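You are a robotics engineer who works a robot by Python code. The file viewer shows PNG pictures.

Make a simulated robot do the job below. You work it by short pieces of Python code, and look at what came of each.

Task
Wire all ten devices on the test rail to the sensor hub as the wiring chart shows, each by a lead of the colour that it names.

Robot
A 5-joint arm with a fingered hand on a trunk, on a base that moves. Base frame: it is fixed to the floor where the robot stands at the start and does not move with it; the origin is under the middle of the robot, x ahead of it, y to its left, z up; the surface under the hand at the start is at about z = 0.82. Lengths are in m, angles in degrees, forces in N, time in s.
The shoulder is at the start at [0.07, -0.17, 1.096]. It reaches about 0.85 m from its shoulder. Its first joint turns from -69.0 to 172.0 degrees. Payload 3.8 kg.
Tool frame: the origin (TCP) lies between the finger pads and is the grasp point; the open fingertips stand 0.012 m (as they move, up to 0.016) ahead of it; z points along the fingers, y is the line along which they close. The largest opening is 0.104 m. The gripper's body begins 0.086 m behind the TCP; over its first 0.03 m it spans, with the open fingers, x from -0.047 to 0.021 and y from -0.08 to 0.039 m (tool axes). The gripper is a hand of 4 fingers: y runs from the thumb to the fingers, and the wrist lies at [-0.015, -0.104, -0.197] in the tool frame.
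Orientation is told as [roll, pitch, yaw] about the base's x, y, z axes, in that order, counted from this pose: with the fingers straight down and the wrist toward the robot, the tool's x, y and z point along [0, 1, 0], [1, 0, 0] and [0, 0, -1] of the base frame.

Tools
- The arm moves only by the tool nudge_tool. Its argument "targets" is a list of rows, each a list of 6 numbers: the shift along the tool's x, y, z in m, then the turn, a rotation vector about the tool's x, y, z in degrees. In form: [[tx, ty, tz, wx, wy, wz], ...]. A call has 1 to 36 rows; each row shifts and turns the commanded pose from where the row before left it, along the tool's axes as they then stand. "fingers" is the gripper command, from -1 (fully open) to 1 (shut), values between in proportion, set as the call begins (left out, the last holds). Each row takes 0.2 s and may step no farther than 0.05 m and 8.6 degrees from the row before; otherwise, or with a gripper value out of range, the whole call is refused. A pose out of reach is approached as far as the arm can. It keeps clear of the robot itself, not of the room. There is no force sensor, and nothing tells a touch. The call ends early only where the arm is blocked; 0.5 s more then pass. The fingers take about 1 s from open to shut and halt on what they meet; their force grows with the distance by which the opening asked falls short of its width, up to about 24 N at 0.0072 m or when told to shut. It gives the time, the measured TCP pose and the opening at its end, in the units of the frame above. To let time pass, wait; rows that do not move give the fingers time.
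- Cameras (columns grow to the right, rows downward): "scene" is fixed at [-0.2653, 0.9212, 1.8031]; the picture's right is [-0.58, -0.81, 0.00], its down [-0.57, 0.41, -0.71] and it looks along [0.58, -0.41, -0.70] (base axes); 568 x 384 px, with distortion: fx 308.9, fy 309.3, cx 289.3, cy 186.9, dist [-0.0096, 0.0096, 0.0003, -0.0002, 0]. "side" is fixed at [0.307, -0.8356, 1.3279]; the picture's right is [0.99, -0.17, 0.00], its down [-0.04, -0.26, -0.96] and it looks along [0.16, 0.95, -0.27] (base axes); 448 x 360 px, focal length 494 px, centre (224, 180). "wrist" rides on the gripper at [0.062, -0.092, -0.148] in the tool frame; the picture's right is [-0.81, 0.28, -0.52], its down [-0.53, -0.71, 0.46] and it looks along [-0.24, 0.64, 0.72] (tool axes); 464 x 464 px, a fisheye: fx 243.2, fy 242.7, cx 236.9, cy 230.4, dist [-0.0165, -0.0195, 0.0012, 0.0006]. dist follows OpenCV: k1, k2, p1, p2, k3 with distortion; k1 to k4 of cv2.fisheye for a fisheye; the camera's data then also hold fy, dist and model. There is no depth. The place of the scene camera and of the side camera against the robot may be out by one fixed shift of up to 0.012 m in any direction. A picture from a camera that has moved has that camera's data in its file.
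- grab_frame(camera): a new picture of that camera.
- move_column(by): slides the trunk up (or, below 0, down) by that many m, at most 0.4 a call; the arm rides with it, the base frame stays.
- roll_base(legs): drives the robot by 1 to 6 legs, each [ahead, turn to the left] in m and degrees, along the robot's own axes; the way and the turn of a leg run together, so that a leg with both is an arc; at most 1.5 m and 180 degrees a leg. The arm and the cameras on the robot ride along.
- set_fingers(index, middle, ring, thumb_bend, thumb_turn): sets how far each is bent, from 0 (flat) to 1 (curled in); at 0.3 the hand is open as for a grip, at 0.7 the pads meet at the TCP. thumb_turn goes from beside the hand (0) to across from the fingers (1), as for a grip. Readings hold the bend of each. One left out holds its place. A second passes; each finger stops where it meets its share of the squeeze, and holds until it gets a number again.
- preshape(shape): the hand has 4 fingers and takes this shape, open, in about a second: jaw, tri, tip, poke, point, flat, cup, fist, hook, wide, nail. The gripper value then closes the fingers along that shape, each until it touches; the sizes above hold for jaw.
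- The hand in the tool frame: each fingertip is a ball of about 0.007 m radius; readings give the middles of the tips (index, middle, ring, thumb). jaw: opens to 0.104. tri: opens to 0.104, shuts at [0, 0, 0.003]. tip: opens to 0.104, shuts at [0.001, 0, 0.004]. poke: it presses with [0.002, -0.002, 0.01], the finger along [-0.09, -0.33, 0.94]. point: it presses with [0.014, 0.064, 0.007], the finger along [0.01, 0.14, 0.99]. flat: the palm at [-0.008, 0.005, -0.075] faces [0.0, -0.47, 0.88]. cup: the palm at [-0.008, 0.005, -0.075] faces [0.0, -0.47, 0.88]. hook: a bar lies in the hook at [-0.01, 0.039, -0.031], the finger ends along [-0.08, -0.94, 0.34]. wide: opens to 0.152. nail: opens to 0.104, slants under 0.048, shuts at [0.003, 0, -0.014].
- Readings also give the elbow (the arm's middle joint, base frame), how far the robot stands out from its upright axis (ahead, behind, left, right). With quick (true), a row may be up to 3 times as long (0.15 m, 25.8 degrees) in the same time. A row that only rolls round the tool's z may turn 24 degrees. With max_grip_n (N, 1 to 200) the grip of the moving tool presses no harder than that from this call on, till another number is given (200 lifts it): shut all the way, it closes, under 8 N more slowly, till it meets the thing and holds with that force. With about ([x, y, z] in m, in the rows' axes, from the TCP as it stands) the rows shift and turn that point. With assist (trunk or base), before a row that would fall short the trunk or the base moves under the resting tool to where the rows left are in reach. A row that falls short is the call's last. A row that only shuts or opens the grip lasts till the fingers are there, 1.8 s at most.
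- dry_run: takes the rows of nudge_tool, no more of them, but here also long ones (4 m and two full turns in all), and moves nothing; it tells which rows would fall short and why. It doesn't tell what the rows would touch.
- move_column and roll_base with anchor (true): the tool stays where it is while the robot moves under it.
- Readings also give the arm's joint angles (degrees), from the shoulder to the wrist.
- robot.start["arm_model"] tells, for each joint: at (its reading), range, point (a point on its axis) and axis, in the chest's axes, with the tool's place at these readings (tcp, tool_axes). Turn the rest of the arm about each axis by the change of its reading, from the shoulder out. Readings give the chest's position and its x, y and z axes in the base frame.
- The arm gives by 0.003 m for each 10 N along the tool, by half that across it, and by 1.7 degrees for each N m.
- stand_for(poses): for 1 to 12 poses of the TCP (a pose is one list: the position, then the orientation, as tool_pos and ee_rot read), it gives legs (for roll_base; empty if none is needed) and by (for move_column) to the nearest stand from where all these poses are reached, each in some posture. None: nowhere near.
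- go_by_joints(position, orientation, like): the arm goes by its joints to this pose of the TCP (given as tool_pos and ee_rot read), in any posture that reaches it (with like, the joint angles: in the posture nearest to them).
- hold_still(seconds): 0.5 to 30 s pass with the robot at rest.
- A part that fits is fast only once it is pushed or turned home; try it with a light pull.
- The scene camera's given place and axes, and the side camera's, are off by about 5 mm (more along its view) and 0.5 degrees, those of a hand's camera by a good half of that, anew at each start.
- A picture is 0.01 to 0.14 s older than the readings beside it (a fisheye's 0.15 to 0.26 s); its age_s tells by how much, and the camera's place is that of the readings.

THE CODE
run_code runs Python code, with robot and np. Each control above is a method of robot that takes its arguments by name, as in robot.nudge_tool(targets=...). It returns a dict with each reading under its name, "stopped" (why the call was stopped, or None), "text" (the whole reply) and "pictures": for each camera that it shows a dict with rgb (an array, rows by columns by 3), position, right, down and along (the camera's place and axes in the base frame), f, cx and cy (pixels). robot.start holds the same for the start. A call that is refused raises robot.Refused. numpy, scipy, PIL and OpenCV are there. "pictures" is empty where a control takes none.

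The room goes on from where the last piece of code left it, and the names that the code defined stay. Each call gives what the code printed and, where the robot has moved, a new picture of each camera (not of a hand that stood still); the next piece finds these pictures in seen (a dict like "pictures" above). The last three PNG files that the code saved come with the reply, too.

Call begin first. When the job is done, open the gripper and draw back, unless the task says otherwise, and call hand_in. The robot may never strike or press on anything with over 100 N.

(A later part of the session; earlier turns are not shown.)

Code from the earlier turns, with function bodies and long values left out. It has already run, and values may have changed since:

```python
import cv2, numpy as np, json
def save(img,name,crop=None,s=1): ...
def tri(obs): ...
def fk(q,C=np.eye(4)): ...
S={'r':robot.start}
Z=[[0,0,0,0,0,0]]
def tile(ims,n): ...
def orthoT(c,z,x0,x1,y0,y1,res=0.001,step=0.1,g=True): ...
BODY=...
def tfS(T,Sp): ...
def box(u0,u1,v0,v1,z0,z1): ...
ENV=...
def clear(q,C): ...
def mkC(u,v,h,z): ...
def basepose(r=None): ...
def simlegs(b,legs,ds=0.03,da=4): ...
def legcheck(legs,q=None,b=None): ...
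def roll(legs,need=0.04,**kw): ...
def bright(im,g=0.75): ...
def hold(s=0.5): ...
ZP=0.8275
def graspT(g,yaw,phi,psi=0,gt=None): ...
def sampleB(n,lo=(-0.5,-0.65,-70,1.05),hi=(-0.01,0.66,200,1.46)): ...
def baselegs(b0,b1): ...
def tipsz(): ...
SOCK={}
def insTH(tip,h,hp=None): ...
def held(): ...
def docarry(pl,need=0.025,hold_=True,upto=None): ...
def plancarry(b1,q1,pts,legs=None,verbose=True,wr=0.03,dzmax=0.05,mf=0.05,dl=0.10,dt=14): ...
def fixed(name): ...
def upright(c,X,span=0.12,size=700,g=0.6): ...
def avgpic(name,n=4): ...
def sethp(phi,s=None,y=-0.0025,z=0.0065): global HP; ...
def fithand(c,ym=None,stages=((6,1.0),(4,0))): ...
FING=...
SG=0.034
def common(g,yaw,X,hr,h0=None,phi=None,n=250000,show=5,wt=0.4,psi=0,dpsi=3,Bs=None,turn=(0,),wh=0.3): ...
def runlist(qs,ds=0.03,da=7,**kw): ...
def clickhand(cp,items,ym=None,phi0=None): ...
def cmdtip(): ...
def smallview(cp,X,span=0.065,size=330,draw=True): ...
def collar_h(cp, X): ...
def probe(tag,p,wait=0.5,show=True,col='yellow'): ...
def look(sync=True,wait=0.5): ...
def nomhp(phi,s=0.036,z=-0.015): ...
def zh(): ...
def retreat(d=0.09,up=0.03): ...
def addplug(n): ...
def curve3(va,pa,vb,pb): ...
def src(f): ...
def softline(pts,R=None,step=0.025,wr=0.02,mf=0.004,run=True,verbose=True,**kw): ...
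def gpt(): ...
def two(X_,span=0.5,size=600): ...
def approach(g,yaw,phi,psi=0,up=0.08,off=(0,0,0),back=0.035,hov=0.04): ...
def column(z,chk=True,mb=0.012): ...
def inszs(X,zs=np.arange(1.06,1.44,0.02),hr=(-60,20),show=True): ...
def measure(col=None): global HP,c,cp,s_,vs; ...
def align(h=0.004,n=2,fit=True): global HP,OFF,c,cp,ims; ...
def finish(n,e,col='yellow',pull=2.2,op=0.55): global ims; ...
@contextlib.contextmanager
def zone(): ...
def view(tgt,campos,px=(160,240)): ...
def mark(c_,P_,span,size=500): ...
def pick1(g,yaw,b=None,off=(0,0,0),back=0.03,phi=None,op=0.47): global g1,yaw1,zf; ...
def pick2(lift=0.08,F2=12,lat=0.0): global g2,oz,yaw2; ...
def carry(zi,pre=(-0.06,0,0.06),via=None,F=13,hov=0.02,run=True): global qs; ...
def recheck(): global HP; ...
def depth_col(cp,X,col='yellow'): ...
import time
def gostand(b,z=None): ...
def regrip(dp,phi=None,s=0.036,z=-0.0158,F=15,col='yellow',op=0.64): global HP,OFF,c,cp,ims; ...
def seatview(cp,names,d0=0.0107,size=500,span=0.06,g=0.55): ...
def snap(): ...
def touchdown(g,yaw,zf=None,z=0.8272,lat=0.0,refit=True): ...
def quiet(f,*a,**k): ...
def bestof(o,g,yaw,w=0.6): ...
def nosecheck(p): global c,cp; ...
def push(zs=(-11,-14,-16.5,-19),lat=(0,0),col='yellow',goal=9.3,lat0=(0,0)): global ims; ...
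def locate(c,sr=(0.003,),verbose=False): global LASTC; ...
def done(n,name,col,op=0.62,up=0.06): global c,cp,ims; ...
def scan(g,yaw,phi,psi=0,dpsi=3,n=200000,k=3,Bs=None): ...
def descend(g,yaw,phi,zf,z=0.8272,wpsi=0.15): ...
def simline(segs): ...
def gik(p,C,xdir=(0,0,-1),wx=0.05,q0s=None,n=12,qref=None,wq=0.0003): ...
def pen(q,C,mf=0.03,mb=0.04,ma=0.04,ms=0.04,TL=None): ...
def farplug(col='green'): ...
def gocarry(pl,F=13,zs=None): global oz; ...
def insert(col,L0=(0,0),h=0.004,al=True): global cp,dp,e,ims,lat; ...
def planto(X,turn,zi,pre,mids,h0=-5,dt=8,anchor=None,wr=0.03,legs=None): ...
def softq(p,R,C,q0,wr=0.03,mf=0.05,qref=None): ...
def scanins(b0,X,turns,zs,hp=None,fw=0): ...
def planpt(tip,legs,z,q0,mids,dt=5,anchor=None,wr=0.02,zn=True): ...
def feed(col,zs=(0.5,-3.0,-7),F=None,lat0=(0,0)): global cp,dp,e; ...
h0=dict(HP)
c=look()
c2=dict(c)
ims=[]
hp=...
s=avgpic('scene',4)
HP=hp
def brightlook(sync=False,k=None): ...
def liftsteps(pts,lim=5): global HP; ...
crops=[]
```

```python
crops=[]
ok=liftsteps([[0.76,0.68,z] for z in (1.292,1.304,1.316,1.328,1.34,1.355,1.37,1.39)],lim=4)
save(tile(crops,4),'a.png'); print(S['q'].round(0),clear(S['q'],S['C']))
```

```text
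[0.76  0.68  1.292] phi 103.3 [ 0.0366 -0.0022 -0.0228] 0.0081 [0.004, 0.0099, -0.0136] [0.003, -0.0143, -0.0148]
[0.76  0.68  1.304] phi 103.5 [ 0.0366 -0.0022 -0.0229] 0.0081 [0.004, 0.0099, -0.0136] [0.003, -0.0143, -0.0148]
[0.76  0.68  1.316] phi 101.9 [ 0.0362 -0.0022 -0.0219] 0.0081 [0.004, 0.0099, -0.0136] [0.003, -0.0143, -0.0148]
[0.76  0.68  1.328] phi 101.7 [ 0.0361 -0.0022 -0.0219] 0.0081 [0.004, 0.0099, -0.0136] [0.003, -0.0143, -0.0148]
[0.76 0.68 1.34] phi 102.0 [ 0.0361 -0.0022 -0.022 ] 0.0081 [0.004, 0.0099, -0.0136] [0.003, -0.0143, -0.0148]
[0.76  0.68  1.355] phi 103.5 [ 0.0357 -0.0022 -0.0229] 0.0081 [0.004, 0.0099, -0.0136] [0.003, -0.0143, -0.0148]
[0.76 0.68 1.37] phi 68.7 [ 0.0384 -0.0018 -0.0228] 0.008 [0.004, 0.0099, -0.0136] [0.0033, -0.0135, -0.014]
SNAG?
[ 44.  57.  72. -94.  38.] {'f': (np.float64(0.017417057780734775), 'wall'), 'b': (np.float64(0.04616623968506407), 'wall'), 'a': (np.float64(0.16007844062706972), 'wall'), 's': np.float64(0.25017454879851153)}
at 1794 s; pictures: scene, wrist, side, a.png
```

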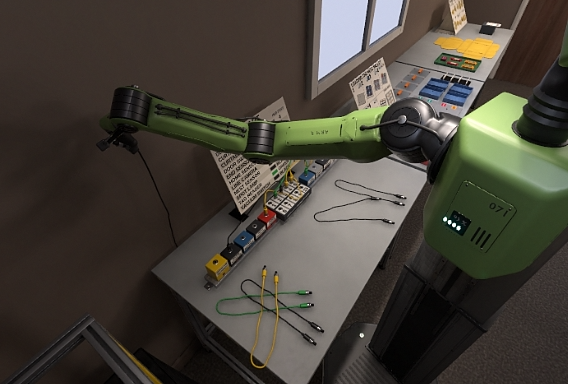

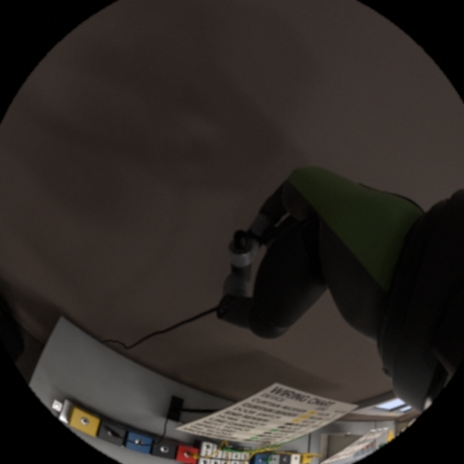

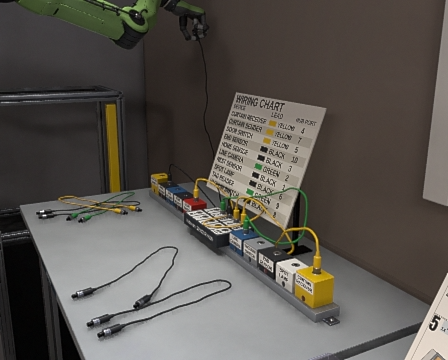

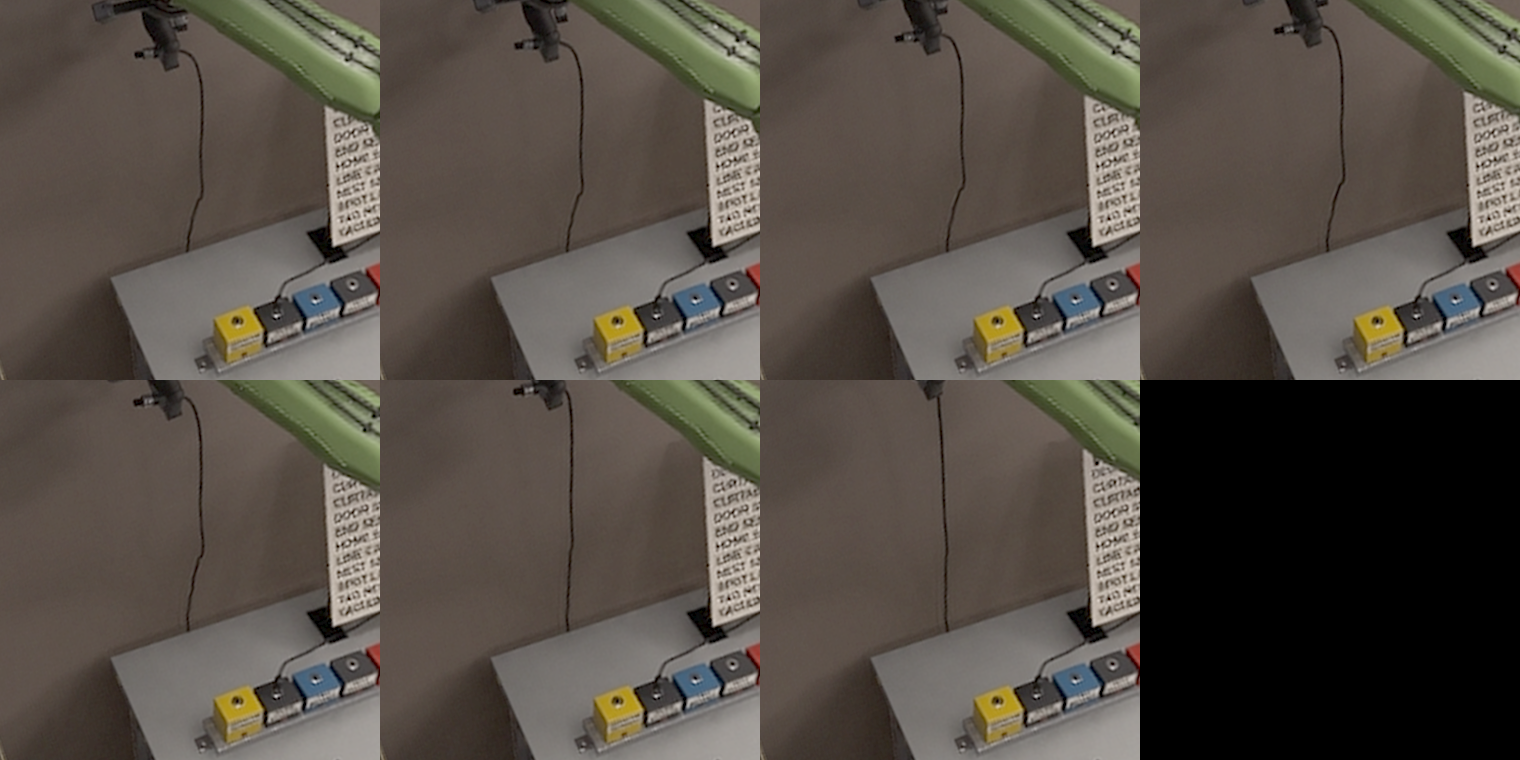

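```python
sc_=fixed('scene'); sd_=fixed('side'); print(tri([(sc_,np.array([90.,318])),(sd_,np.array([122.,92]))]))
softline([[0.76,0.68,1.28]]); c2=brightlook(); ims=[]
for ph in (135,150):
    sethp(ph,SG+0.002,-0.002,-0.014); hp,im=fithand(c2); ims.append(im)
ims.append(upright(fixed('scene'),np.array([0.79,0.75,1.0]),0.7,384,0.6)['rgb']); save(np.hstack(ims),'a.png')
qs=simline([([[0.765,0.78,1.28]],None),([[0.76,0.86,1.28]],None)]); print(S['r']['fingertips'],S['r']['opening'])
```

```text
(array([0.5757, 0.9773, 1.1465]), [2.3015045852822165, 1.3130832580487044])
softline end [ 35.  55.  70. -89.  45.] [0.76 0.68 1.28] x [ 0.05  0.98 -0.2 ] z [ 0.22 -0.2  -0.95] clear 0.046 self 0.243 f 0.017
hand fit tip [ 0.0219 -0.0023 -0.0452] phi 147.5 skew 0.0 pinch at s=0.0388 y=-0.0023 z=-0.0125 rms 7.6 tips z -0.0136 -0.0142 sep 0.0235
hand fit tip [ 0.0219 -0.0023 -0.0453] phi 147.5 skew 0.0 pinch at s=0.0389 y=-0.0023 z=-0.0125 rms 7.4 tips z -0.0136 -0.0142 sep 0.0235
softline end [ 51.  46.  54. -75.  38.] [0.765 0.78  1.28 ] x [-0.13  0.99 -0.01] z [ 0.18  0.01 -0.98] clear 0.033 self 0.235 f 0.011
softline end [ 63.  40.  37. -60.  33.] [0.76 0.86 1.28] x [-0.25  0.96  0.13] z [ 0.15  0.17 -0.97] clear 0.032 self 0.234 f 0.017
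max dq 4.2 min f 0.011468442452693968
[[0.0045, 0.0095, -0.0136], [-0.008, -0.0015, -0.0593], [-0.0253, -0.0053, -0.0655], [0.0031, -0.014, -0.0142]] 0.0079
at 1798 s; pictures: scene, wrist, side, a.png
```

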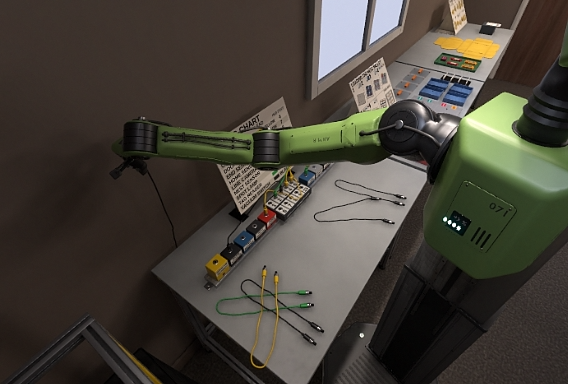

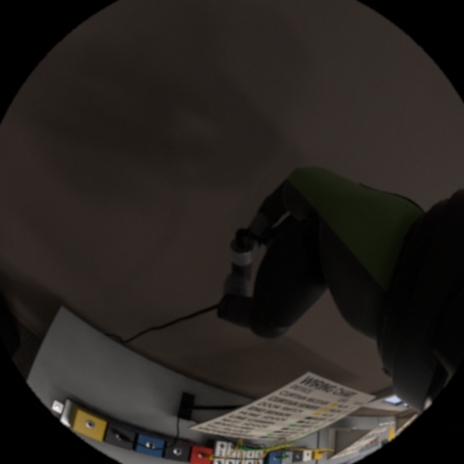

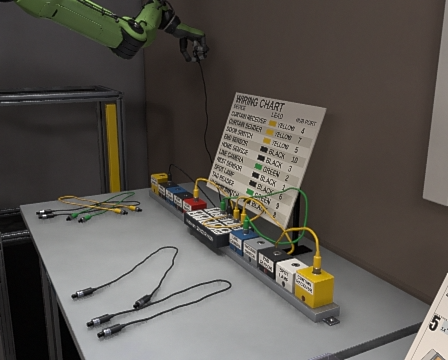

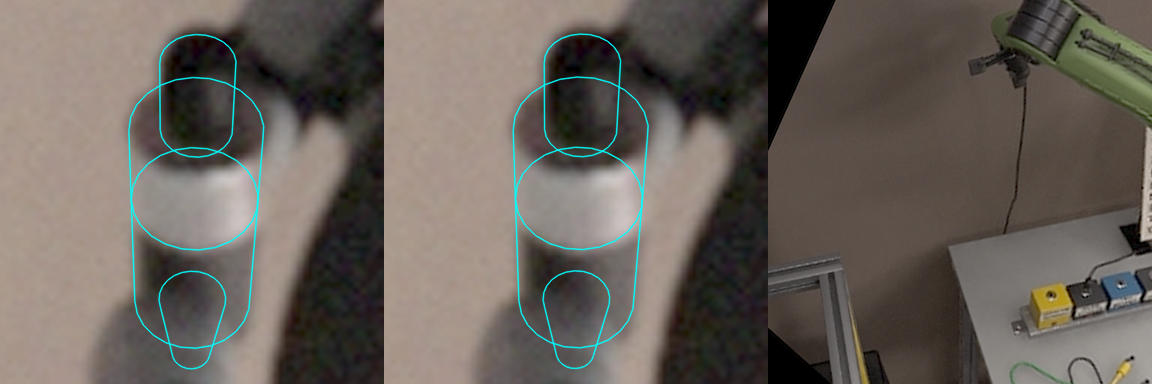

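```python
HP=hp; crops=[]
def liftsteps(pts,lim=5,ctr=(0.79,0.75,0.98),back=(0,0,-0.02)):
    global HP
    for p in pts:
        softline([p],verbose=False); hp=quiet(fithand,brightlook())[0]; ph0=np.degrees(np.arctan2(HP['d'][0],HP['d'][2])); ph=np.degrees(np.arctan2(hp['d'][0],hp['d'][2])); HP=hp
        print(np.round(p,3),'phi %.1f'%ph,hp['tip'].round(4),S['r']['opening'],S['r']['fingertips'][0],S['r']['fingertips'][3])
        crops.append(upright(fixed('scene'),np.array(ctr),0.75,380,0.5)['rgb'])
        if abs(ph-ph0)>lim: softline([np.array(p)+back],verbose=False); print('SNAG?'); return False
    return True
ok=liftsteps([[0.765,0.72,1.26],[0.765,0.76,1.25],[0.765,0.80,1.24],[0.765,0.83,1.24],[0.762,0.86,1.24]],lim=6,back=(0,-0.02,-0.02))
save(tile(crops,4),'a.png')
```

```text
[0.765 0.72  1.26 ] phi 147.1 [ 0.0221 -0.0023 -0.0453] 0.0077 [0.0045, 0.0095, -0.0136] [0.0031, -0.014, -0.0142]
[0.765 0.76  1.25 ] phi 147.2 [ 0.0219 -0.0022 -0.0457] 0.007 [0.0044, 0.0097, -0.0145] [0.0039, -0.0141, -0.0152]
[0.765 0.8   1.24 ] phi 147.4 [ 0.0218 -0.0022 -0.0458] 0.007 [0.0044, 0.0097, -0.0145] [0.0039, -0.0141, -0.0152]
[0.765 0.83  1.24 ] phi 147.5 [ 0.0218 -0.0022 -0.0458] 0.0073 [0.0044, 0.0097, -0.0145] [0.0039, -0.0141, -0.0152]
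[0.762 0.86  1.24 ] phi 146.3 [ 0.0222 -0.0017 -0.0449] 0.0069 [0.005, 0.0094, -0.0146] [0.0021, -0.0128, -0.0155]
at 1807 s; pictures: scene, wrist, side, a.png
```

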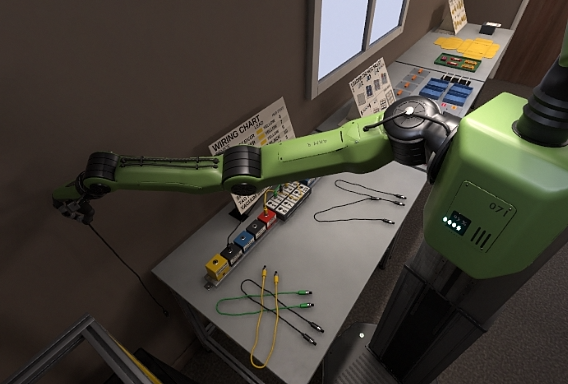

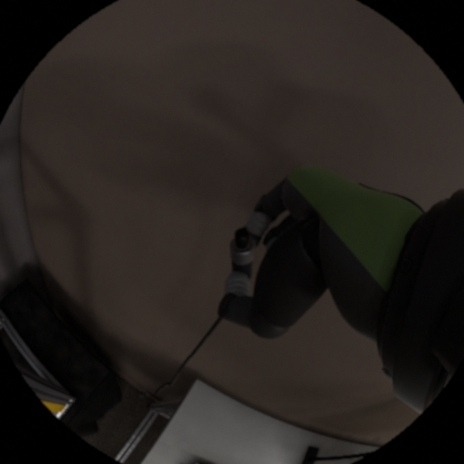

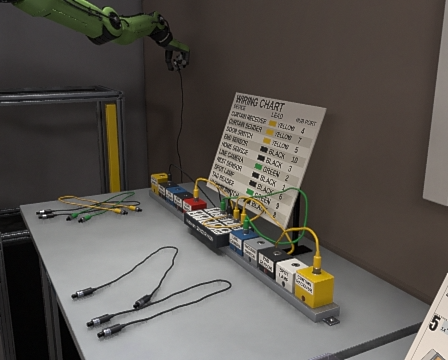

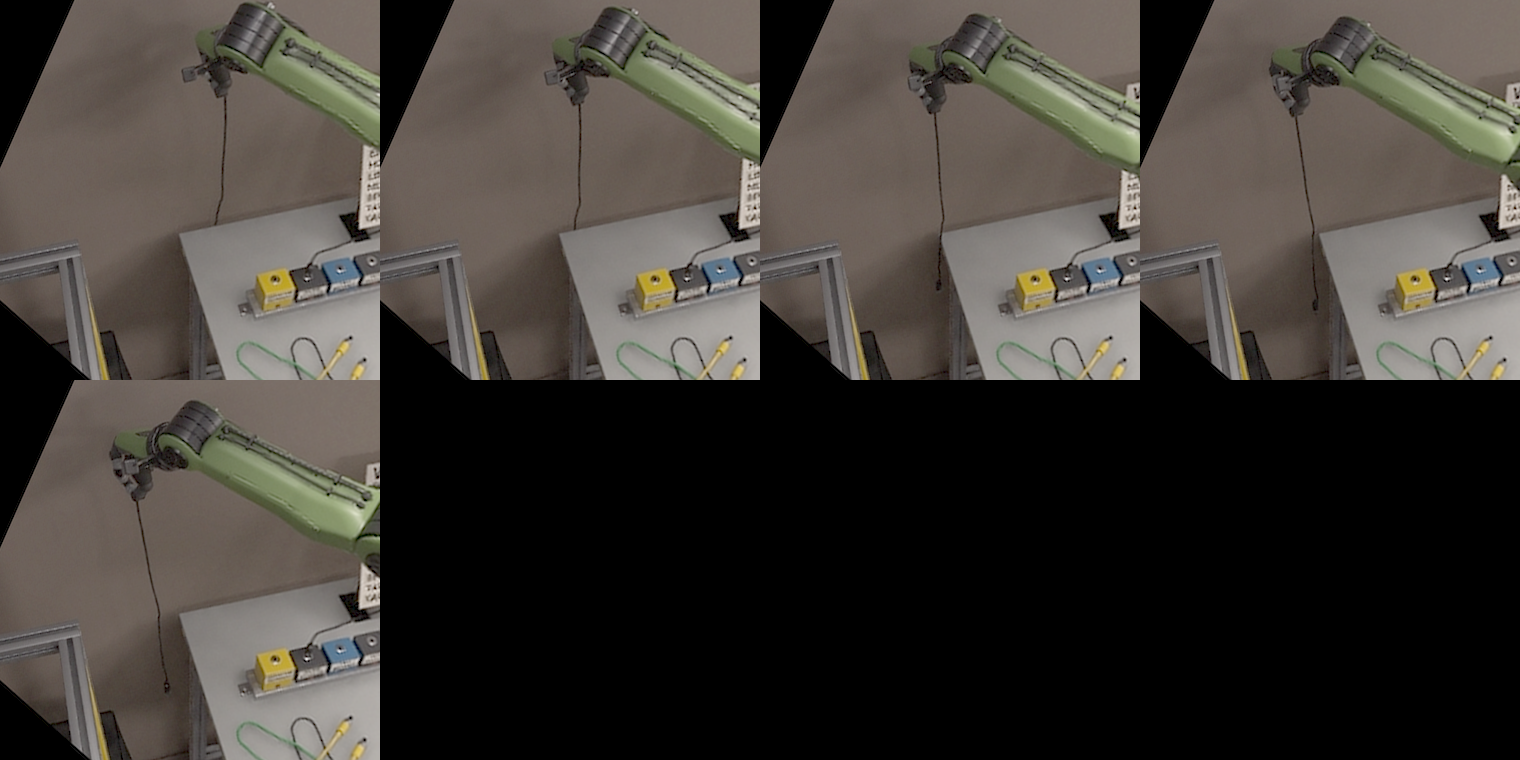

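```python
ENV['guard']=box(-0.2,0.60,0.96,2.0,0,1.17)
qs=simline([([[0.73,0.86,1.40]],None),([[0.68,0.85,1.60]],None)])
softline([[0.73,0.86,1.40]],ds=0.02,da=5); softline([[0.68,0.85,1.60]],ds=0.02,da=5); hold(1); print(held(),S['r']['opening'])
hpn=dict(tip=np.array([0.033,-0.0047,0.0]),d=np.array([np.sin(np.radians(67))*0.996,-0.085,np.cos(np.radians(67))*0.996]))
def hscan(X,hs,hp=hpn):
    for h in hs:
        T=insTH(X+[0,0,-0.012],h,hp); f=tfS(T,FING); b_=tfS(T,BODY); out=[]
        for nm in [k for k in ENV if k.startswith('plug') or k in('chart','yL','yR')]:
            c0,h0,R0=ENV[nm]; P=np.vstack([f,b_]); d=np.abs((P[:,:3]-c0)@R0)-h0; dd=np.linalg.norm(np.maximum(d,0),axis=1)+np.minimum(d.max(1),0)-P[:,3]; k=dd.argmin()
            if dd[k]<0.02: out.append('%s %.1f(%s)'%(nm,dd[k]*1000,'f%d'%k if k<len(f) else 'b%d'%(k-len(f))))
        print('h',h,out)
hscan(SOCK[1],range(-35,1,5)); print(BODY.round(3))
```

```text
softline end [ 68.  41.  53. -78.  31.] [0.73 0.86 1.4 ] x [-0.26  0.95  0.16] z [ 0.15  0.2  -0.97] clear 0.034 self 0.231 f 0.047
softline end [ 91.  38.  56. -92.  21.] [0.68 0.85 1.6 ] x [-0.38  0.88  0.29] z [ 0.13  0.36 -0.92] clear 0.067 self 0.227 f 0.098
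max dq 4.2 min f 0.01816317942854296
softline end [ 68.  41.  53. -78.  31.] [0.73 0.86 1.4 ] x [-0.26  0.95  0.16] z [ 0.15  0.2  -0.97] clear 0.035 self 0.231 f 0.047
softline end [ 91.  38.  56. -92.  21.] [0.68 0.85 1.6 ] x [-0.38  0.88  0.29] z [ 0.13  0.37 -0.92] clear 0.068 self 0.227 f 0.098
True 0.0072
h -35 ['chart 3.2(f13)', 'plugDOOR -9.4(f19)', 'plug2 8.3(f2)']
h -30 ['chart 5.9(f13)', 'plugDOOR -5.1(f19)', 'plug2 5.8(f2)']
h -25 ['chart 8.7(f13)', 'plugDOOR -1.7(f18)', 'plug2 3.4(f2)']
h -20 ['chart 11.6(f13)', 'plugDOOR 0.9(f17)', 'plug2 0.9(f2)']
h -15 ['chart 14.5(f13)', 'plugDOOR 2.5(f17)', 'plug2 -1.6(f3)']
h -10 ['chart 16.8(f10)', 'plugDOOR 4.8(f16)', 'plug2 -4.5(f3)']
h -5 ['chart 18.2(f10)', 'plugDOOR 4.1(f16)', 'plug2 -7.5(f3)']
h 0 ['chart 19.6(f10)', 'plugDOOR 5.4(f16)', 'plug2 -10.5(f3)']
[[ 0.004  0.02  -0.086  0.015]
 [ 0.002  0.    -0.099  0.018]
 [-0.001 -0.02  -0.112  0.021]
 [-0.003 -0.04  -0.125  0.024]
 [-0.032  0.02  -0.086  0.015]
 [-0.03   0.    -0.099  0.018]
 [-0.027 -0.02  -0.112  0.021]
 [-0.025 -0.04  -0.125  0.024]
 [-0.015 -0.06  -0.138  0.036]
 [-0.015 -0.075 -0.158  0.039]
 [-0.015 -0.089 -0.177  0.042]
 [-0.015 -0.104 -0.197  0.045]
 [ 0.02  -0.075 -0.155  0.01 ]
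 [ 0.035 -0.084 -0.157  0.013]
 [ 0.051 -0.094 -0.159  0.017]
 [ 0.066 -0.103 -0.161  0.02 ]]
at 1817 s; pictures: scene, wrist, side
```

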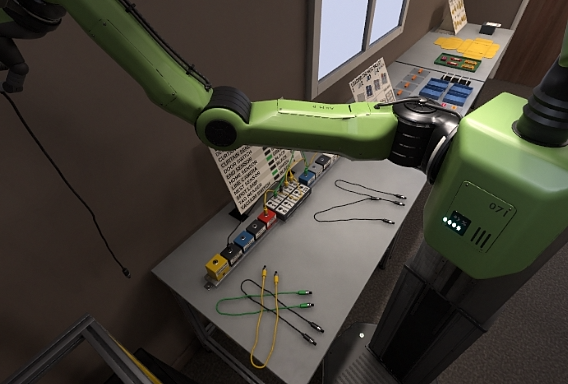

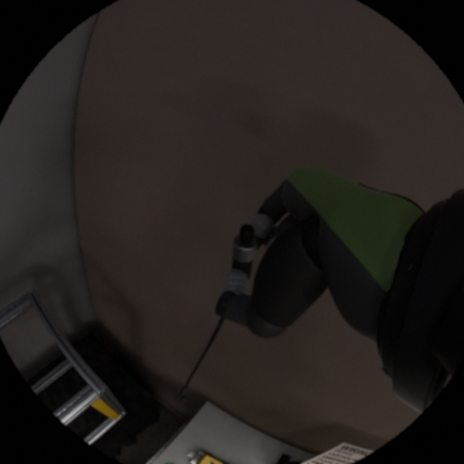

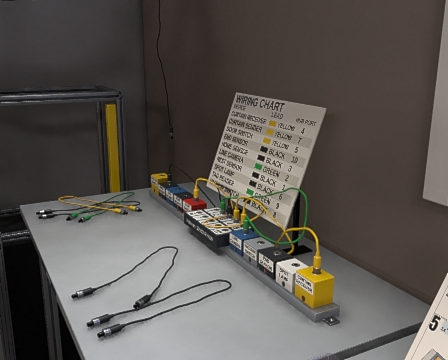

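```python
X=SOCK[1]; g=np.array([0.33,0.43,ZP]); yaw=130
o=quiet(common,g,yaw,X,(-26,-16),-21,wt=0.1,turn=(0,-15,-30,-45),n=400000,wh=0.5,dpsi=2,show=30); b=bestof(o,g,yaw,w=1.0)
b0=basepose(); print(b0,[np.round(l,2).tolist() for l in baselegs(b0,b)])
```

```text
base [-0.21  0.41 59.97  1.32] psi -0.5 [-49.  66.  90.   6.  96.] | turn -15 z 1.32 h -21 dh 0.5 [ 11.  45.  46.   6. -31.] s -28.3 sens 2.5
base [-0.21  0.41 59.97  1.32] psi -0.5 [-49.  66.  90.   6.  96.] | turn -15 z 1.28 h -20 dh -0.3 [  6.  50.  57.  -1. -25.] s -27.8 sens 2.5
base [-0.21  0.26 71.35  1.3 ] psi 0.2 [-46.  68.  96.  -8. 107.] | turn -30 z 1.28 h -20 dh -1.3 [ 26.  31.  54. -11. -49.] s -27.1 sens 1.9
[-0.0361  0.4089 74.3495  1.4834] [[[0.0, -73.37], [-0.17, 0.0], [0.0, 59.0]], [[0.0, 106.63], [0.17, 0.0], [0.0, -121.0]]]
at 1817 s; pictures: none, as the robot has not moved
```

```python
g=np.array([0.46,0.42,ZP]); yaw=90
Bs=sampleB(300000,lo=(-0.35,0.3,35,1.1),hi=(-0.01,0.66,90,1.42))
o=quiet(common,g,yaw,X,(-26,-16),-21,wt=0.1,turn=(0,-15,-30),Bs=Bs,wh=0.5,dpsi=2,show=30); b=bestof(o,g,yaw,w=1.0)
qs=simline([([[0.47,0.82,1.60]],None),([[0.38,0.70,1.60]],None)])
legs=baselegs(basepose(),b)[0]; print(np.round(legs,2),legcheck(legs,qs[-1]))
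p=simlegs(basepose(),legs); print(np.array([fk(qs[-1],mkC(*x[:3],1.484))[:2,3] for x in p[::3]]).round(2).tolist())
```

```text
base [-0.05  0.31 37.19  1.39] psi 0.0 [ -7.   9.  89. -39.  50.] | turn -15 z 1.40 h -20 dh -0.1 [ 12.   8.  63.  -1. -70.] s -30.7 sens 3.8
base [-0.05  0.31 36.63  1.39] psi 0.1 [ -6.   8.  88. -39.  49.] | turn -15 z 1.40 h -21 dh -0.1 [ 13.   7.  62.  -1. -71.] s -30.8 sens 3.9
base [-0.05  0.31 36.69  1.39] psi 0.2 [ -7.   9.  89. -40.  49.] | turn -15 z 1.40 h -21 dh -0.1 [ 12.   7.  63.  -1. -70.] s -30.6 sens 3.8
softline end [ 52.  41. 130. -96.  48.] [0.47  0.821 1.6  ] x [-0.62  0.67  0.41] z [ 0.45  0.73 -0.51] clear 0.131 self 0.220 f 0.323
softline end [  62.   35.  140. -111.  -10.] [0.431 0.76  1.626] x [-0.59  0.68 -0.43] z [ 0.79  0.4  -0.46] clear 0.325 self 0.152 f 0.382
max dq 15.4 min f 0.11933133907441229
[[  0.     8.14]
 [ -0.1    0.  ]
 [  0.   -45.3 ]] (np.float64(0.15206468574130177), np.float64(0.025330588650619212), array([-0.049 ,  0.3104, 37.1921]))
[[0.43, 0.79], [0.39, 0.8], [0.38, 0.73], [0.45, 0.64], [0.5, 0.53], [0.54, 0.42], [0.55, 0.3]]
at 1817 s; pictures: none, as the robot has not moved
```

```python
softline([[0.58,0.84,1.62],[0.48,0.80,1.63]],ds=0.02,da=4)
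b1=np.array([-0.21,0.26,71.35,1.484]); legs=baselegs(basepose(),b1)[0]; C1=mkC(*b1); print(np.round(legs,2))
q1=softq(np.array([0.45,0.47,1.60]),S['Tc'][:3,:3],C1,S['q'],0.02,0.05); T=fk(q1,C1); print(q1.round(0),T[:3,3].round(2),T[:3,0].round(2),T[:3,2].round(2))
pl=plancarry(b1,q1,[S['Tc'][:3,3],[0.46,0.62,1.62],T[:3,3]],legs=legs,dt=8,dl=0.06,wr=0.02)
```

```text
softline end [ 55.  44. 130. -96.  47.] [0.481 0.801 1.63 ] x [-0.62  0.69  0.39] z [ 0.51  0.72 -0.46] clear 0.131 self 0.216 f 0.315
[[  0.   -33.79]
 [ -0.23   0.  ]
 [  0.    30.79]]
[ 44.  72. 122. -98.  39.] [0.46 0.5  1.62] [-0.18  0.98 -0.07] [ 0.84  0.11 -0.53]
0 [ 0.   -6.76] z 1.48 [ 54.  40. 131. -94.  47.] [0.47 0.83 1.62] [0.51 0.76 1.62] rot 4 d [-0.8 -0.3  0.6] clr 0.209
1 [ 0.   -6.76] z 1.48 [ 55.  31. 132. -92.  47.] [0.47 0.8  1.62] [0.51 0.74 1.62] rot 11 d [-0.7 -0.3  0.6] clr 0.198
2 [ 0.   -6.76] z 1.48 [ 56.  22. 133. -91.  46.] [0.47 0.78 1.62] [0.51 0.71 1.62] rot 19 d [-0.7 -0.4  0.6] clr 0.188
3 [ 0.   -6.76] z 1.48 [ 57.  13. 133. -92.  46.] [0.47 0.75 1.62] [0.51 0.69 1.62] rot 26 d [-0.7 -0.4  0.6] clr 0.179
4 [ 0.   -6.76] z 1.48 [ 58.   4. 132. -94.  45.] [0.47 0.72 1.62] [0.5  0.66 1.62] rot 32 d [-0.6 -0.4  0.7] clr 0.167
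5 [-0.06  0.  ] z 1.48 [ 58.   1. 129. -93.  45.] [0.5  0.68 1.62] [0.46 0.64 1.62] rot 35 d [-0.6 -0.4  0.7] clr 0.164
6 [-0.06  0.  ] z 1.48 [ 60.   3. 122. -89.  44.] [0.49 0.66 1.62] [0.45 0.62 1.62] rot 36 d [-0.6 -0.4  0.7] clr 0.165
7 [-0.06  0.  ] z 1.48 [ 61.   5. 115. -85.  44.] [0.48 0.63 1.61] [0.44 0.59 1.61] rot 38 d [-0.6 -0.3  0.7] clr 0.171
8 [-0.06  0.  ] z 1.48 [ 63.   6. 107. -81.  44.] [0.48 0.6  1.61] [0.43 0.56 1.61] rot 39 d [-0.6 -0.3  0.8] clr 0.176
9 [0.  7.7] z 1.48 [ 62.  14. 107. -79.  44.] [0.47 0.51 1.61] [0.43 0.6  1.61] rot 38 d [-0.6 -0.2  0.7] clr 0.182
10 [0.  7.7] z 1.48 [ 57.  29. 115. -80.  43.] [0.47 0.5  1.61] [0.43 0.58 1.61] rot 30 d [-0.8 -0.1  0.6] clr 0.193
11 [0.  7.7] z 1.48 [ 51.  48. 121. -83.  42.] [0.47 0.48 1.61] [0.44 0.57 1.61] rot 19 d [-0.8  0.1  0.5] clr 0.213
12 [0.  7.7] z 1.48 [ 45.  65. 123. -91.  41.] [0.47 0.46 1.61] [0.44 0.55 1.61] rot 6 d [-0.8  0.3  0.4] clr 0.241
steps 13 worst 0.164 last 0.264 dq [-1.  7. -1. -7. -1.] box [0.43 0.46 1.61] [0.51 0.83 1.62]
at 1824 s; pictures: scene, wrist, side
```

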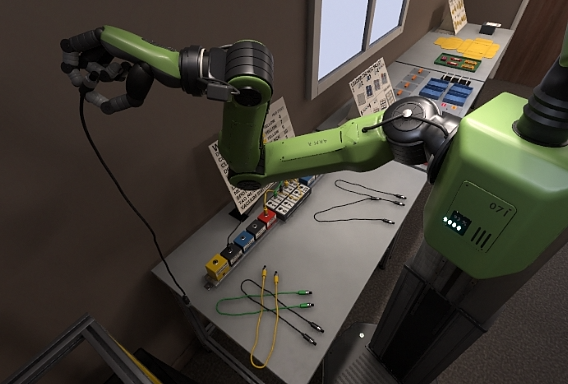

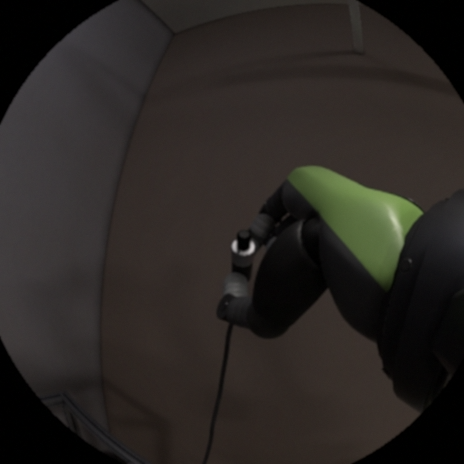

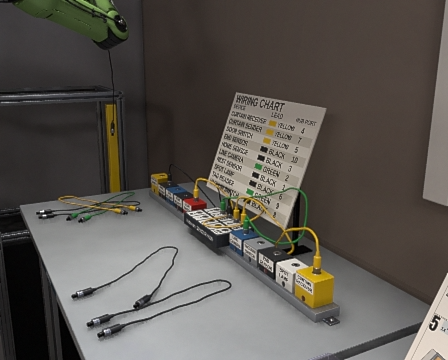

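```python
softline([[0.42,0.82,1.67]],ds=0.015,da=3); hold(2)
print(np.array([fk(S['q'],mkC(*x[:3],1.484))[:2,3] for x in simlegs(basepose(),legs)[::3]]).round(2).tolist())
for l in legs: roll([l],0.05); hold(1.5)
print(held(),gpt())
R1=graspT(np.array([0.33,0.43,ZP]),130,90)[:3,:3]
save(two(np.array([0.35,0.55,1.2]),1.1,600),'a.png')
```

```text
softline end [ 62.  32. 132. -95.  37.] [0.42 0.82 1.67] x [-0.74  0.55  0.37] z [ 0.42  0.82 -0.38] clear 0.316 self 0.187 f 0.372
[[0.46, 0.8], [0.52, 0.7], [0.57, 0.58], [0.56, 0.48], [0.5, 0.43], [0.43, 0.37], [0.39, 0.43], [0.35, 0.55], [0.28, 0.66]]
legs [[0.0, -33.787]] clear 0.186 free 0.025 end [-0.0362  0.409  40.5623]
t 1832.3 stop None tcp [0.5832 0.5055 1.6628] open 0.0082 q [ 61.7  32.3 132.3 -95.4  37.2] chest [-0.036   0.4103  1.4836] hd 40.78
legs [[-0.229, 0.0]] clear 0.186 free 0.048 end [-0.2097  0.2601 40.8105]
t 1835.4 stop None tcp [0.4039 0.3504 1.6657] open 0.0079 q [ 61.7  32.3 132.3 -95.4  37.2] chest [-0.2149  0.2553  1.4838] hd 40.93
legs [[0.0, 30.788]] clear 0.186 free 0.200 end [-0.2098  0.2586 71.724 ]
t 1839.0 stop None tcp [0.2733 0.6598 1.6621] open 0.0079 q [ 61.6  32.4 132.3 -95.3  37.4] chest [-0.2098  0.2583  1.4837] hd 71.83
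True [0.2636 0.6492 1.6686]
at 1841 s; pictures: scene, wrist, side, a.png
```

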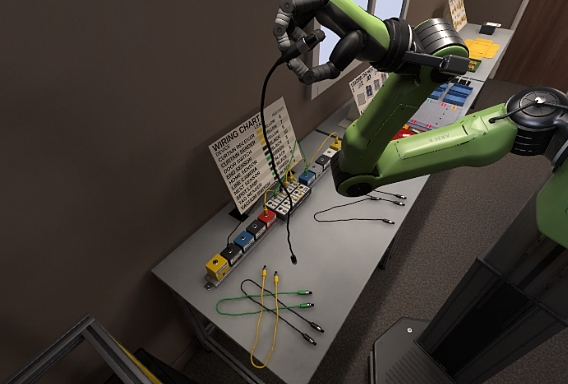

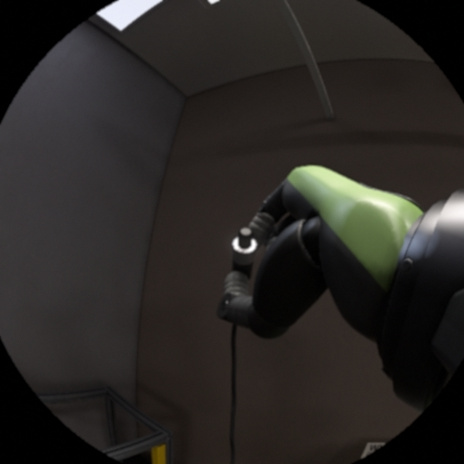

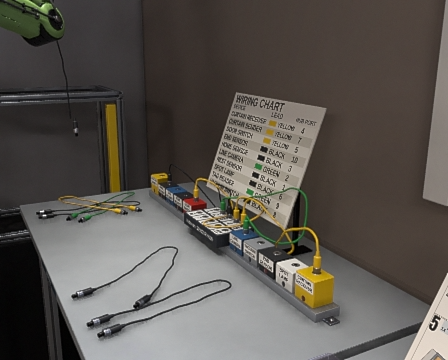

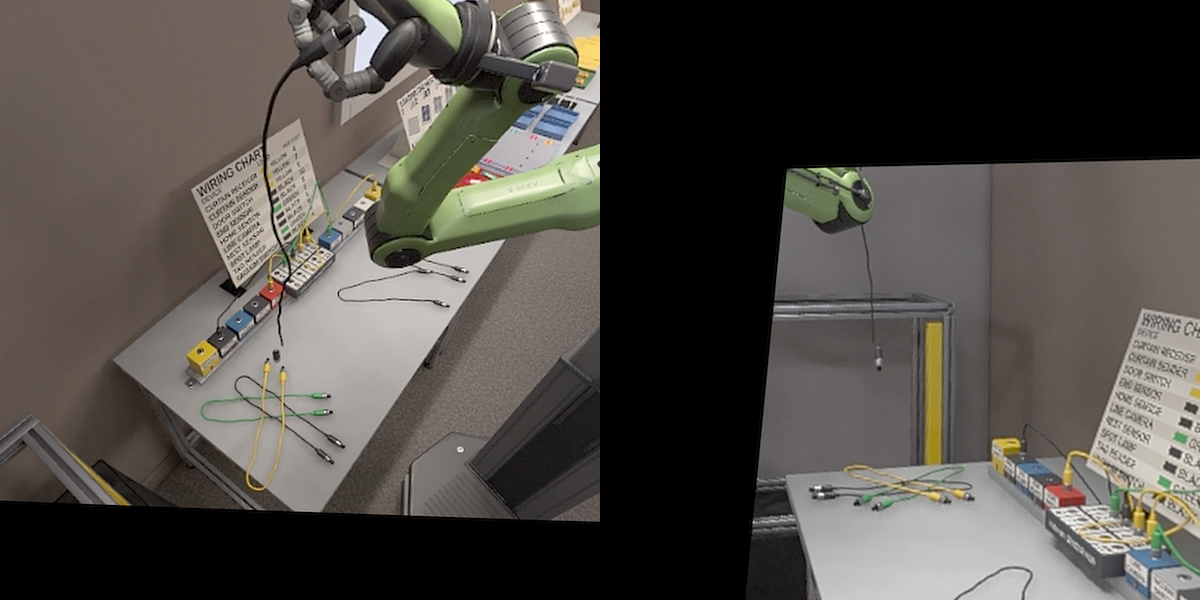

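```python
RA=graspT(np.array([0.46,0.43,ZP]),100,90)[:3,:3]
qs=simline([([[0.44,0.45,1.56]],RA)])
softline([[0.44,0.45,1.56]],R=RA,step=0.015,ds=0.015,da=3); hold(4)
def dangle(n=6,dt=0.25,ctr=None):
    ctr=gpt()-[0,0,0.6] if ctr is None else ctr; A_=[];B_=[]
    for k in range(n):
        A_.append(upright(fixed('scene'),ctr,0.3,256)['rgb']); B_.append(upright(fixed('side'),ctr,0.3,256)['rgb']); time.sleep(dt)
    return np.vstack([np.hstack(A_),np.hstack(B_)]),ctr
import time
im,ctr=dangle(); save(im,'a.png'); print(ctr)
```

```text
softline end [  22.   86.  127. -106.   21.] [0.446 0.46  1.563] x [ 0.03  0.68 -0.73] z [ 0.85 -0.4  -0.34] clear 0.414 self 0.188 f 0.357
max dq 7.8 min f 0.3572679720780011
softline end [  22.   86.  127. -106.   21.] [0.446 0.46  1.563] x [ 0.03  0.68 -0.73] z [ 0.85 -0.4  -0.34] clear 0.414 self 0.188 f 0.357
[0.4463 0.4599 0.9632]
at 1858 s; pictures: scene, wrist, side, a.png
```

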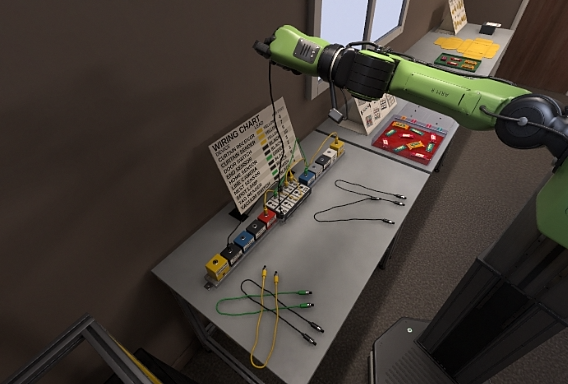

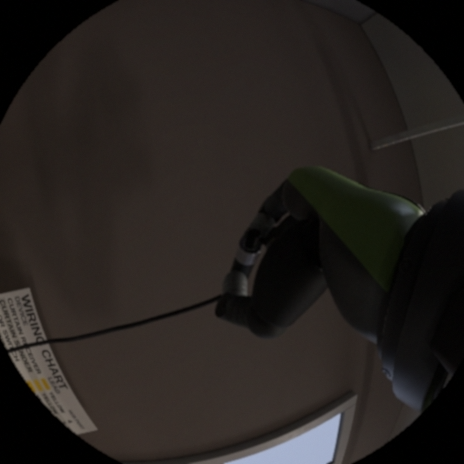

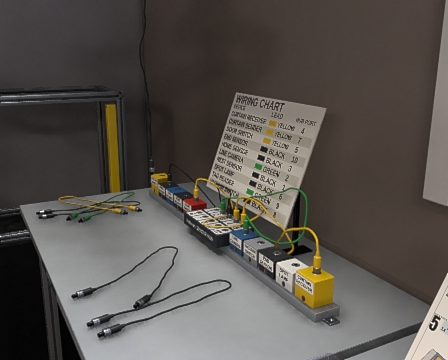

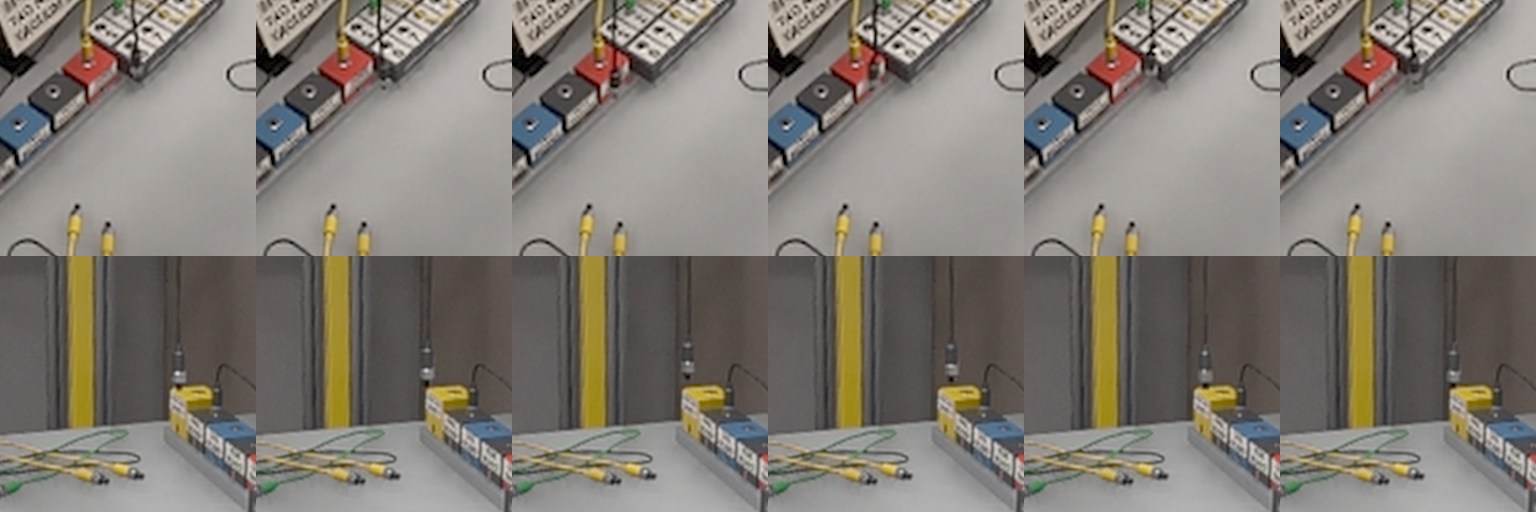

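```python
RB=graspT(np.array([0.33,0.43,ZP]),125,90)[:3,:3]
segs=[([[0.41,0.46,1.46]],RA),([[0.415,0.41,1.40],[0.43,0.32,1.32]],RA),([[0.45,0.24,1.25],[0.45,0.17,1.19]],RA),([[0.41,0.14,1.13],[0.37,0.18,1.06]],RB),([[0.36,0.27,0.99]],RB)]
qs=simline(segs)
```

```text
softline end [   7.   85.  132. -108.   22.] [0.424 0.474 1.459] x [-0.09  0.49 -0.86] z [ 0.84 -0.43 -0.33] clear 0.418 self 0.256 f 0.379
softline end [ -35.   88.  119. -111.   -4.] [0.458 0.349 1.292] x [-0.21 -0.58 -0.78] z [ 0.71 -0.64  0.28] clear 0.337 self 0.264 f 0.296
softline end [ -62.   83.  105. -108.   52.] [0.459 0.173 1.175] x [-0.09 -0.16 -0.98] z [ 0.46 -0.88  0.09] clear 0.276 self 0.282 f 0.247
softline end [-62.  71. 114. -94. 101.] [0.37  0.181 1.059] x [-0.03  0.73 -0.68] z [ 0.29 -0.64 -0.71] clear 0.252 self 0.265 f 0.227
softline end [-62.  74. 107. -53. 106.] [0.36  0.27  0.989] x [-0.42  0.86 -0.27] z [ 0.09 -0.26 -0.96] clear 0.222 self 0.266 f 0.161
max dq 21.9 min f 0.16108985224702316
at 1858 s; pictures: none, as the robot has not moved
```

```python
softline([[0.415,0.455,1.50]],R=RA,step=0.015,ds=0.015,da=3)
b0=basepose(); b1=np.r_[b0[:2],b0[2]-27,1.36]; C1=mkC(*b1)
RC=graspT(np.array([0.45,0.17,ZP]),85,80)[:3,:3]
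q1=softq(np.array([0.45,0.17,1.18]),RC,C1,np.array([-10,70,120,-85,50.]),0.02,0.05); T=fk(q1,C1); print(q1.round(0),T[:3,3].round(2),T[:3,0].round(2),T[:3,2].round(2))
pl=plancarry(b1,q1,[S['Tc'][:3,3],[0.42,0.45,1.43],T[:3,3]],legs=[[0,-27]],dt=3.4,wr=0.02)
```

```text
softline end [  12.   86.  132. -109.   18.] [0.425 0.469 1.501] x [-0.03  0.5  -0.87] z [ 0.85 -0.44 -0.28] clear 0.418 self 0.252 f 0.378
[-10.  77. 128. -96.  49.] [0.46 0.18 1.17] [-0.    0.76 -0.65] [ 0.52 -0.56 -0.65]
0 [ 0.   -3.38] z 1.47 [  6.  88. 132. -98.  16.] [0.44 0.5  1.48] [0.45 0.46 1.47] rot 13 d [-0.8  0.5 -0.3] clr 0.253
1 [ 0.   -3.38] z 1.45 [  4.  84. 133. -96.  22.] [0.44 0.48 1.43] [0.45 0.44 1.41] rot 14 d [-0.8  0.5 -0.2] clr 0.255
2 [ 0.   -3.38] z 1.44 [  1.  84. 133. -96.  25.] [0.45 0.44 1.39] [0.46 0.4  1.37] rot 14 d [-0.8  0.6 -0.2] clr 0.256
3 [ 0.   -3.38] z 1.42 [ -2.  83. 133. -96.  29.] [0.46 0.4  1.35] [0.46 0.36 1.33] rot 13 d [-0.8  0.6 -0.1] clr 0.260
4 [ 0.   -3.38] z 1.41 [ -5.  82. 132. -96.  33.] [0.46 0.35 1.31] [0.47 0.31 1.29] rot 12 d [-0.7  0.7 -0.1] clr 0.261
5 [ 0.   -3.38] z 1.39 [ -7.  81. 132. -97.  36.] [0.46 0.31 1.27] [0.46 0.27 1.26] rot 10 d [-0.7  0.8 -0. ] clr 0.261
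6 [ 0.   -3.38] z 1.38 [-10.  81. 131. -96.  41.] [0.46 0.27 1.23] [0.46 0.23 1.22] rot 9 d [-0.6  0.8  0. ] clr 0.261
7 [ 0.   -3.38] z 1.36 [-11.  78. 129. -95.  46.] [0.46 0.22 1.2 ] [0.46 0.18 1.18] rot 4 d [-0.5  0.9  0.1] clr 0.262
steps 8 worst 0.253 last 0.265 dq [ 0. -2. -1. -0.  3.] box [0.44 0.18 1.18] [0.47 0.5  1.49]
at 1863 s; pictures: scene, wrist, side
```

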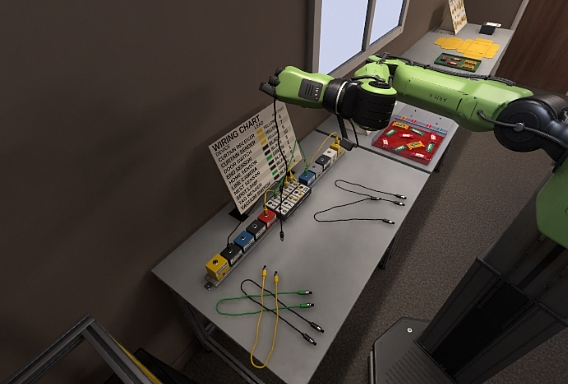

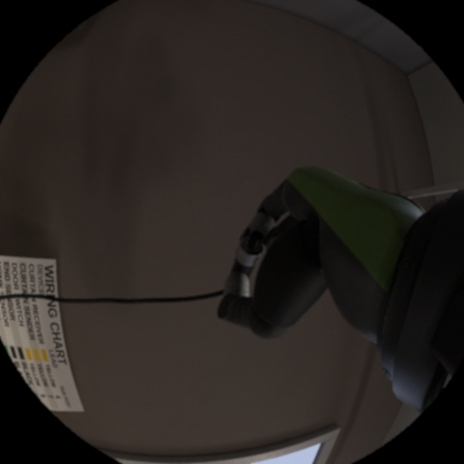

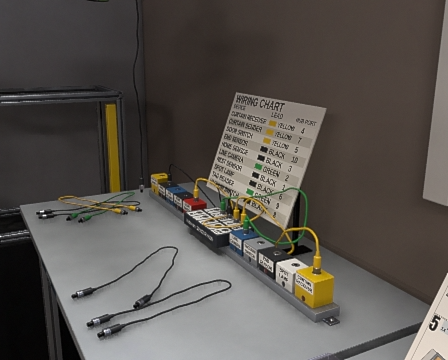

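```python
print(docarry(pl,upto=4)); hold(0.5)
s=avgpic('scene',2); save(np.hstack([bright(orthoT(s,0.826,0.2,0.66,0.05,0.65,0.001),0.8),cv2.resize(upright(fixed('side'),np.array([0.47,0.35,0.95]),0.5,460)['rgb'],(460,460))]),'a.png')
```

```text
t 1876.8 stop None tcp [0.4633 0.356  1.3342] open 0.0083 q [ -1.9  82.4 133.  -96.5  28. ] chest [-0.2094  0.259   1.4227] hd 58.28
True
at 1878 s; pictures: scene, wrist, side, a.png
```

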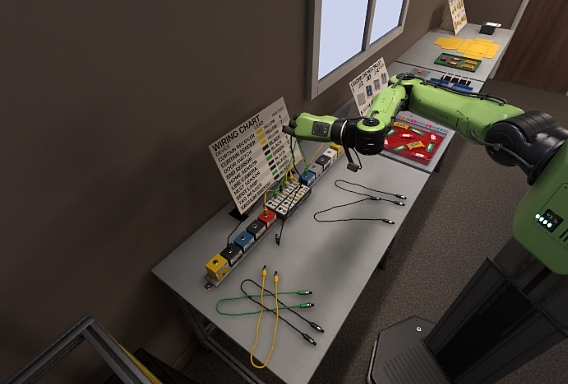

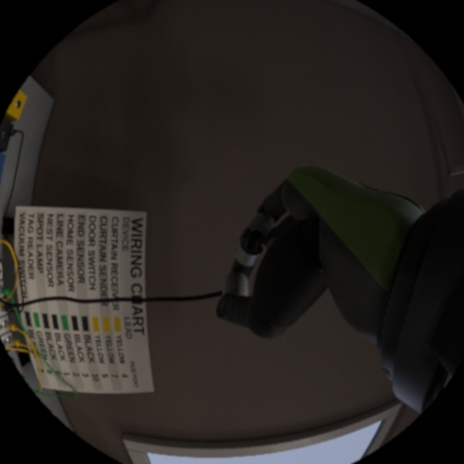

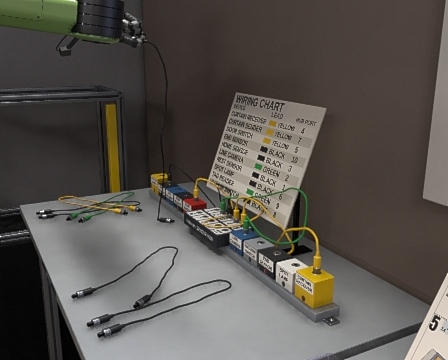

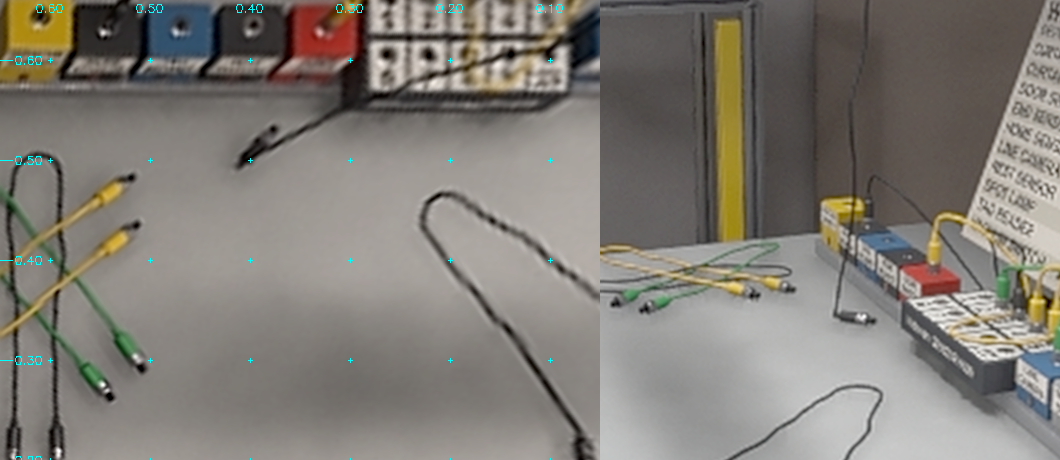

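```python
column(1.484,False); softline([gpt()+[0,0,0.10]],step=0.015,ds=0.015,da=3); hold(1)
print(legcheck([[-0.13,0]])); roll([[-0.13,0]],0.05); hold(2); print(gpt())
RA=graspT(np.array([0.46,0.43,ZP]),90,80)[:3,:3]
segs=[([[0.41,0.49,1.48]],RA),([[0.41,0.49,1.435]],RA),([[0.41,0.41,1.42],[0.42,0.33,1.36]],RA),([[0.43,0.25,1.28],[0.43,0.17,1.20]],RA)]
qs=simline(segs)
im,ctr=dangle(); save(im,'a.png')
```

```text
softline end [  9.  87. 134. -96.  14.] [0.454 0.364 1.498] x [ 0.    0.39 -0.92] z [ 0.87 -0.46 -0.19] clear 0.400 self 0.246 f 0.350
(np.float64(0.24541007404615328), np.float64(0.21319929319914627), array([-0.2779,  0.1485, 58.278 ]))
legs [[-0.13, 0.0]] clear 0.245 free 0.213 end [-0.2779  0.1485 58.278 ]
t 1885.9 stop None tcp [0.4017 0.25   1.4954] open 0.0083 q [  9.5  86.2 133.7 -95.3  13.2] chest [-0.277   0.1511  1.4836] hd 58.30
[0.3881 0.2576 1.4961]
softline end [ 58.  29.  97. -96.  41.] [0.411 0.49  1.48 ] x [-0.22  0.91  0.35] z [ 0.31  0.41 -0.86] clear 0.395 self 0.210 f 0.372
softline end [ 53.  29.  96. -96.  43.] [0.41  0.49  1.435] x [-0.18  0.92  0.34] z [ 0.27  0.38 -0.89] clear 0.393 self 0.203 f 0.369
softline end [ 21.  54. 117. -96.  65.] [0.42  0.331 1.36 ] x [-0.    0.99  0.15] z [ 0.51  0.13 -0.85] clear 0.396 self 0.203 f 0.369
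softline end [-22.  75. 112. -90. 103.] [0.43  0.171 1.199] x [ 0.25  0.97 -0.06] z [ 0.49 -0.18 -0.85] clear 0.348 self 0.239 f 0.297
max dq 12.1 min f 0.2971421587478243
at 1891 s; pictures: scene, wrist, side, a.png
```

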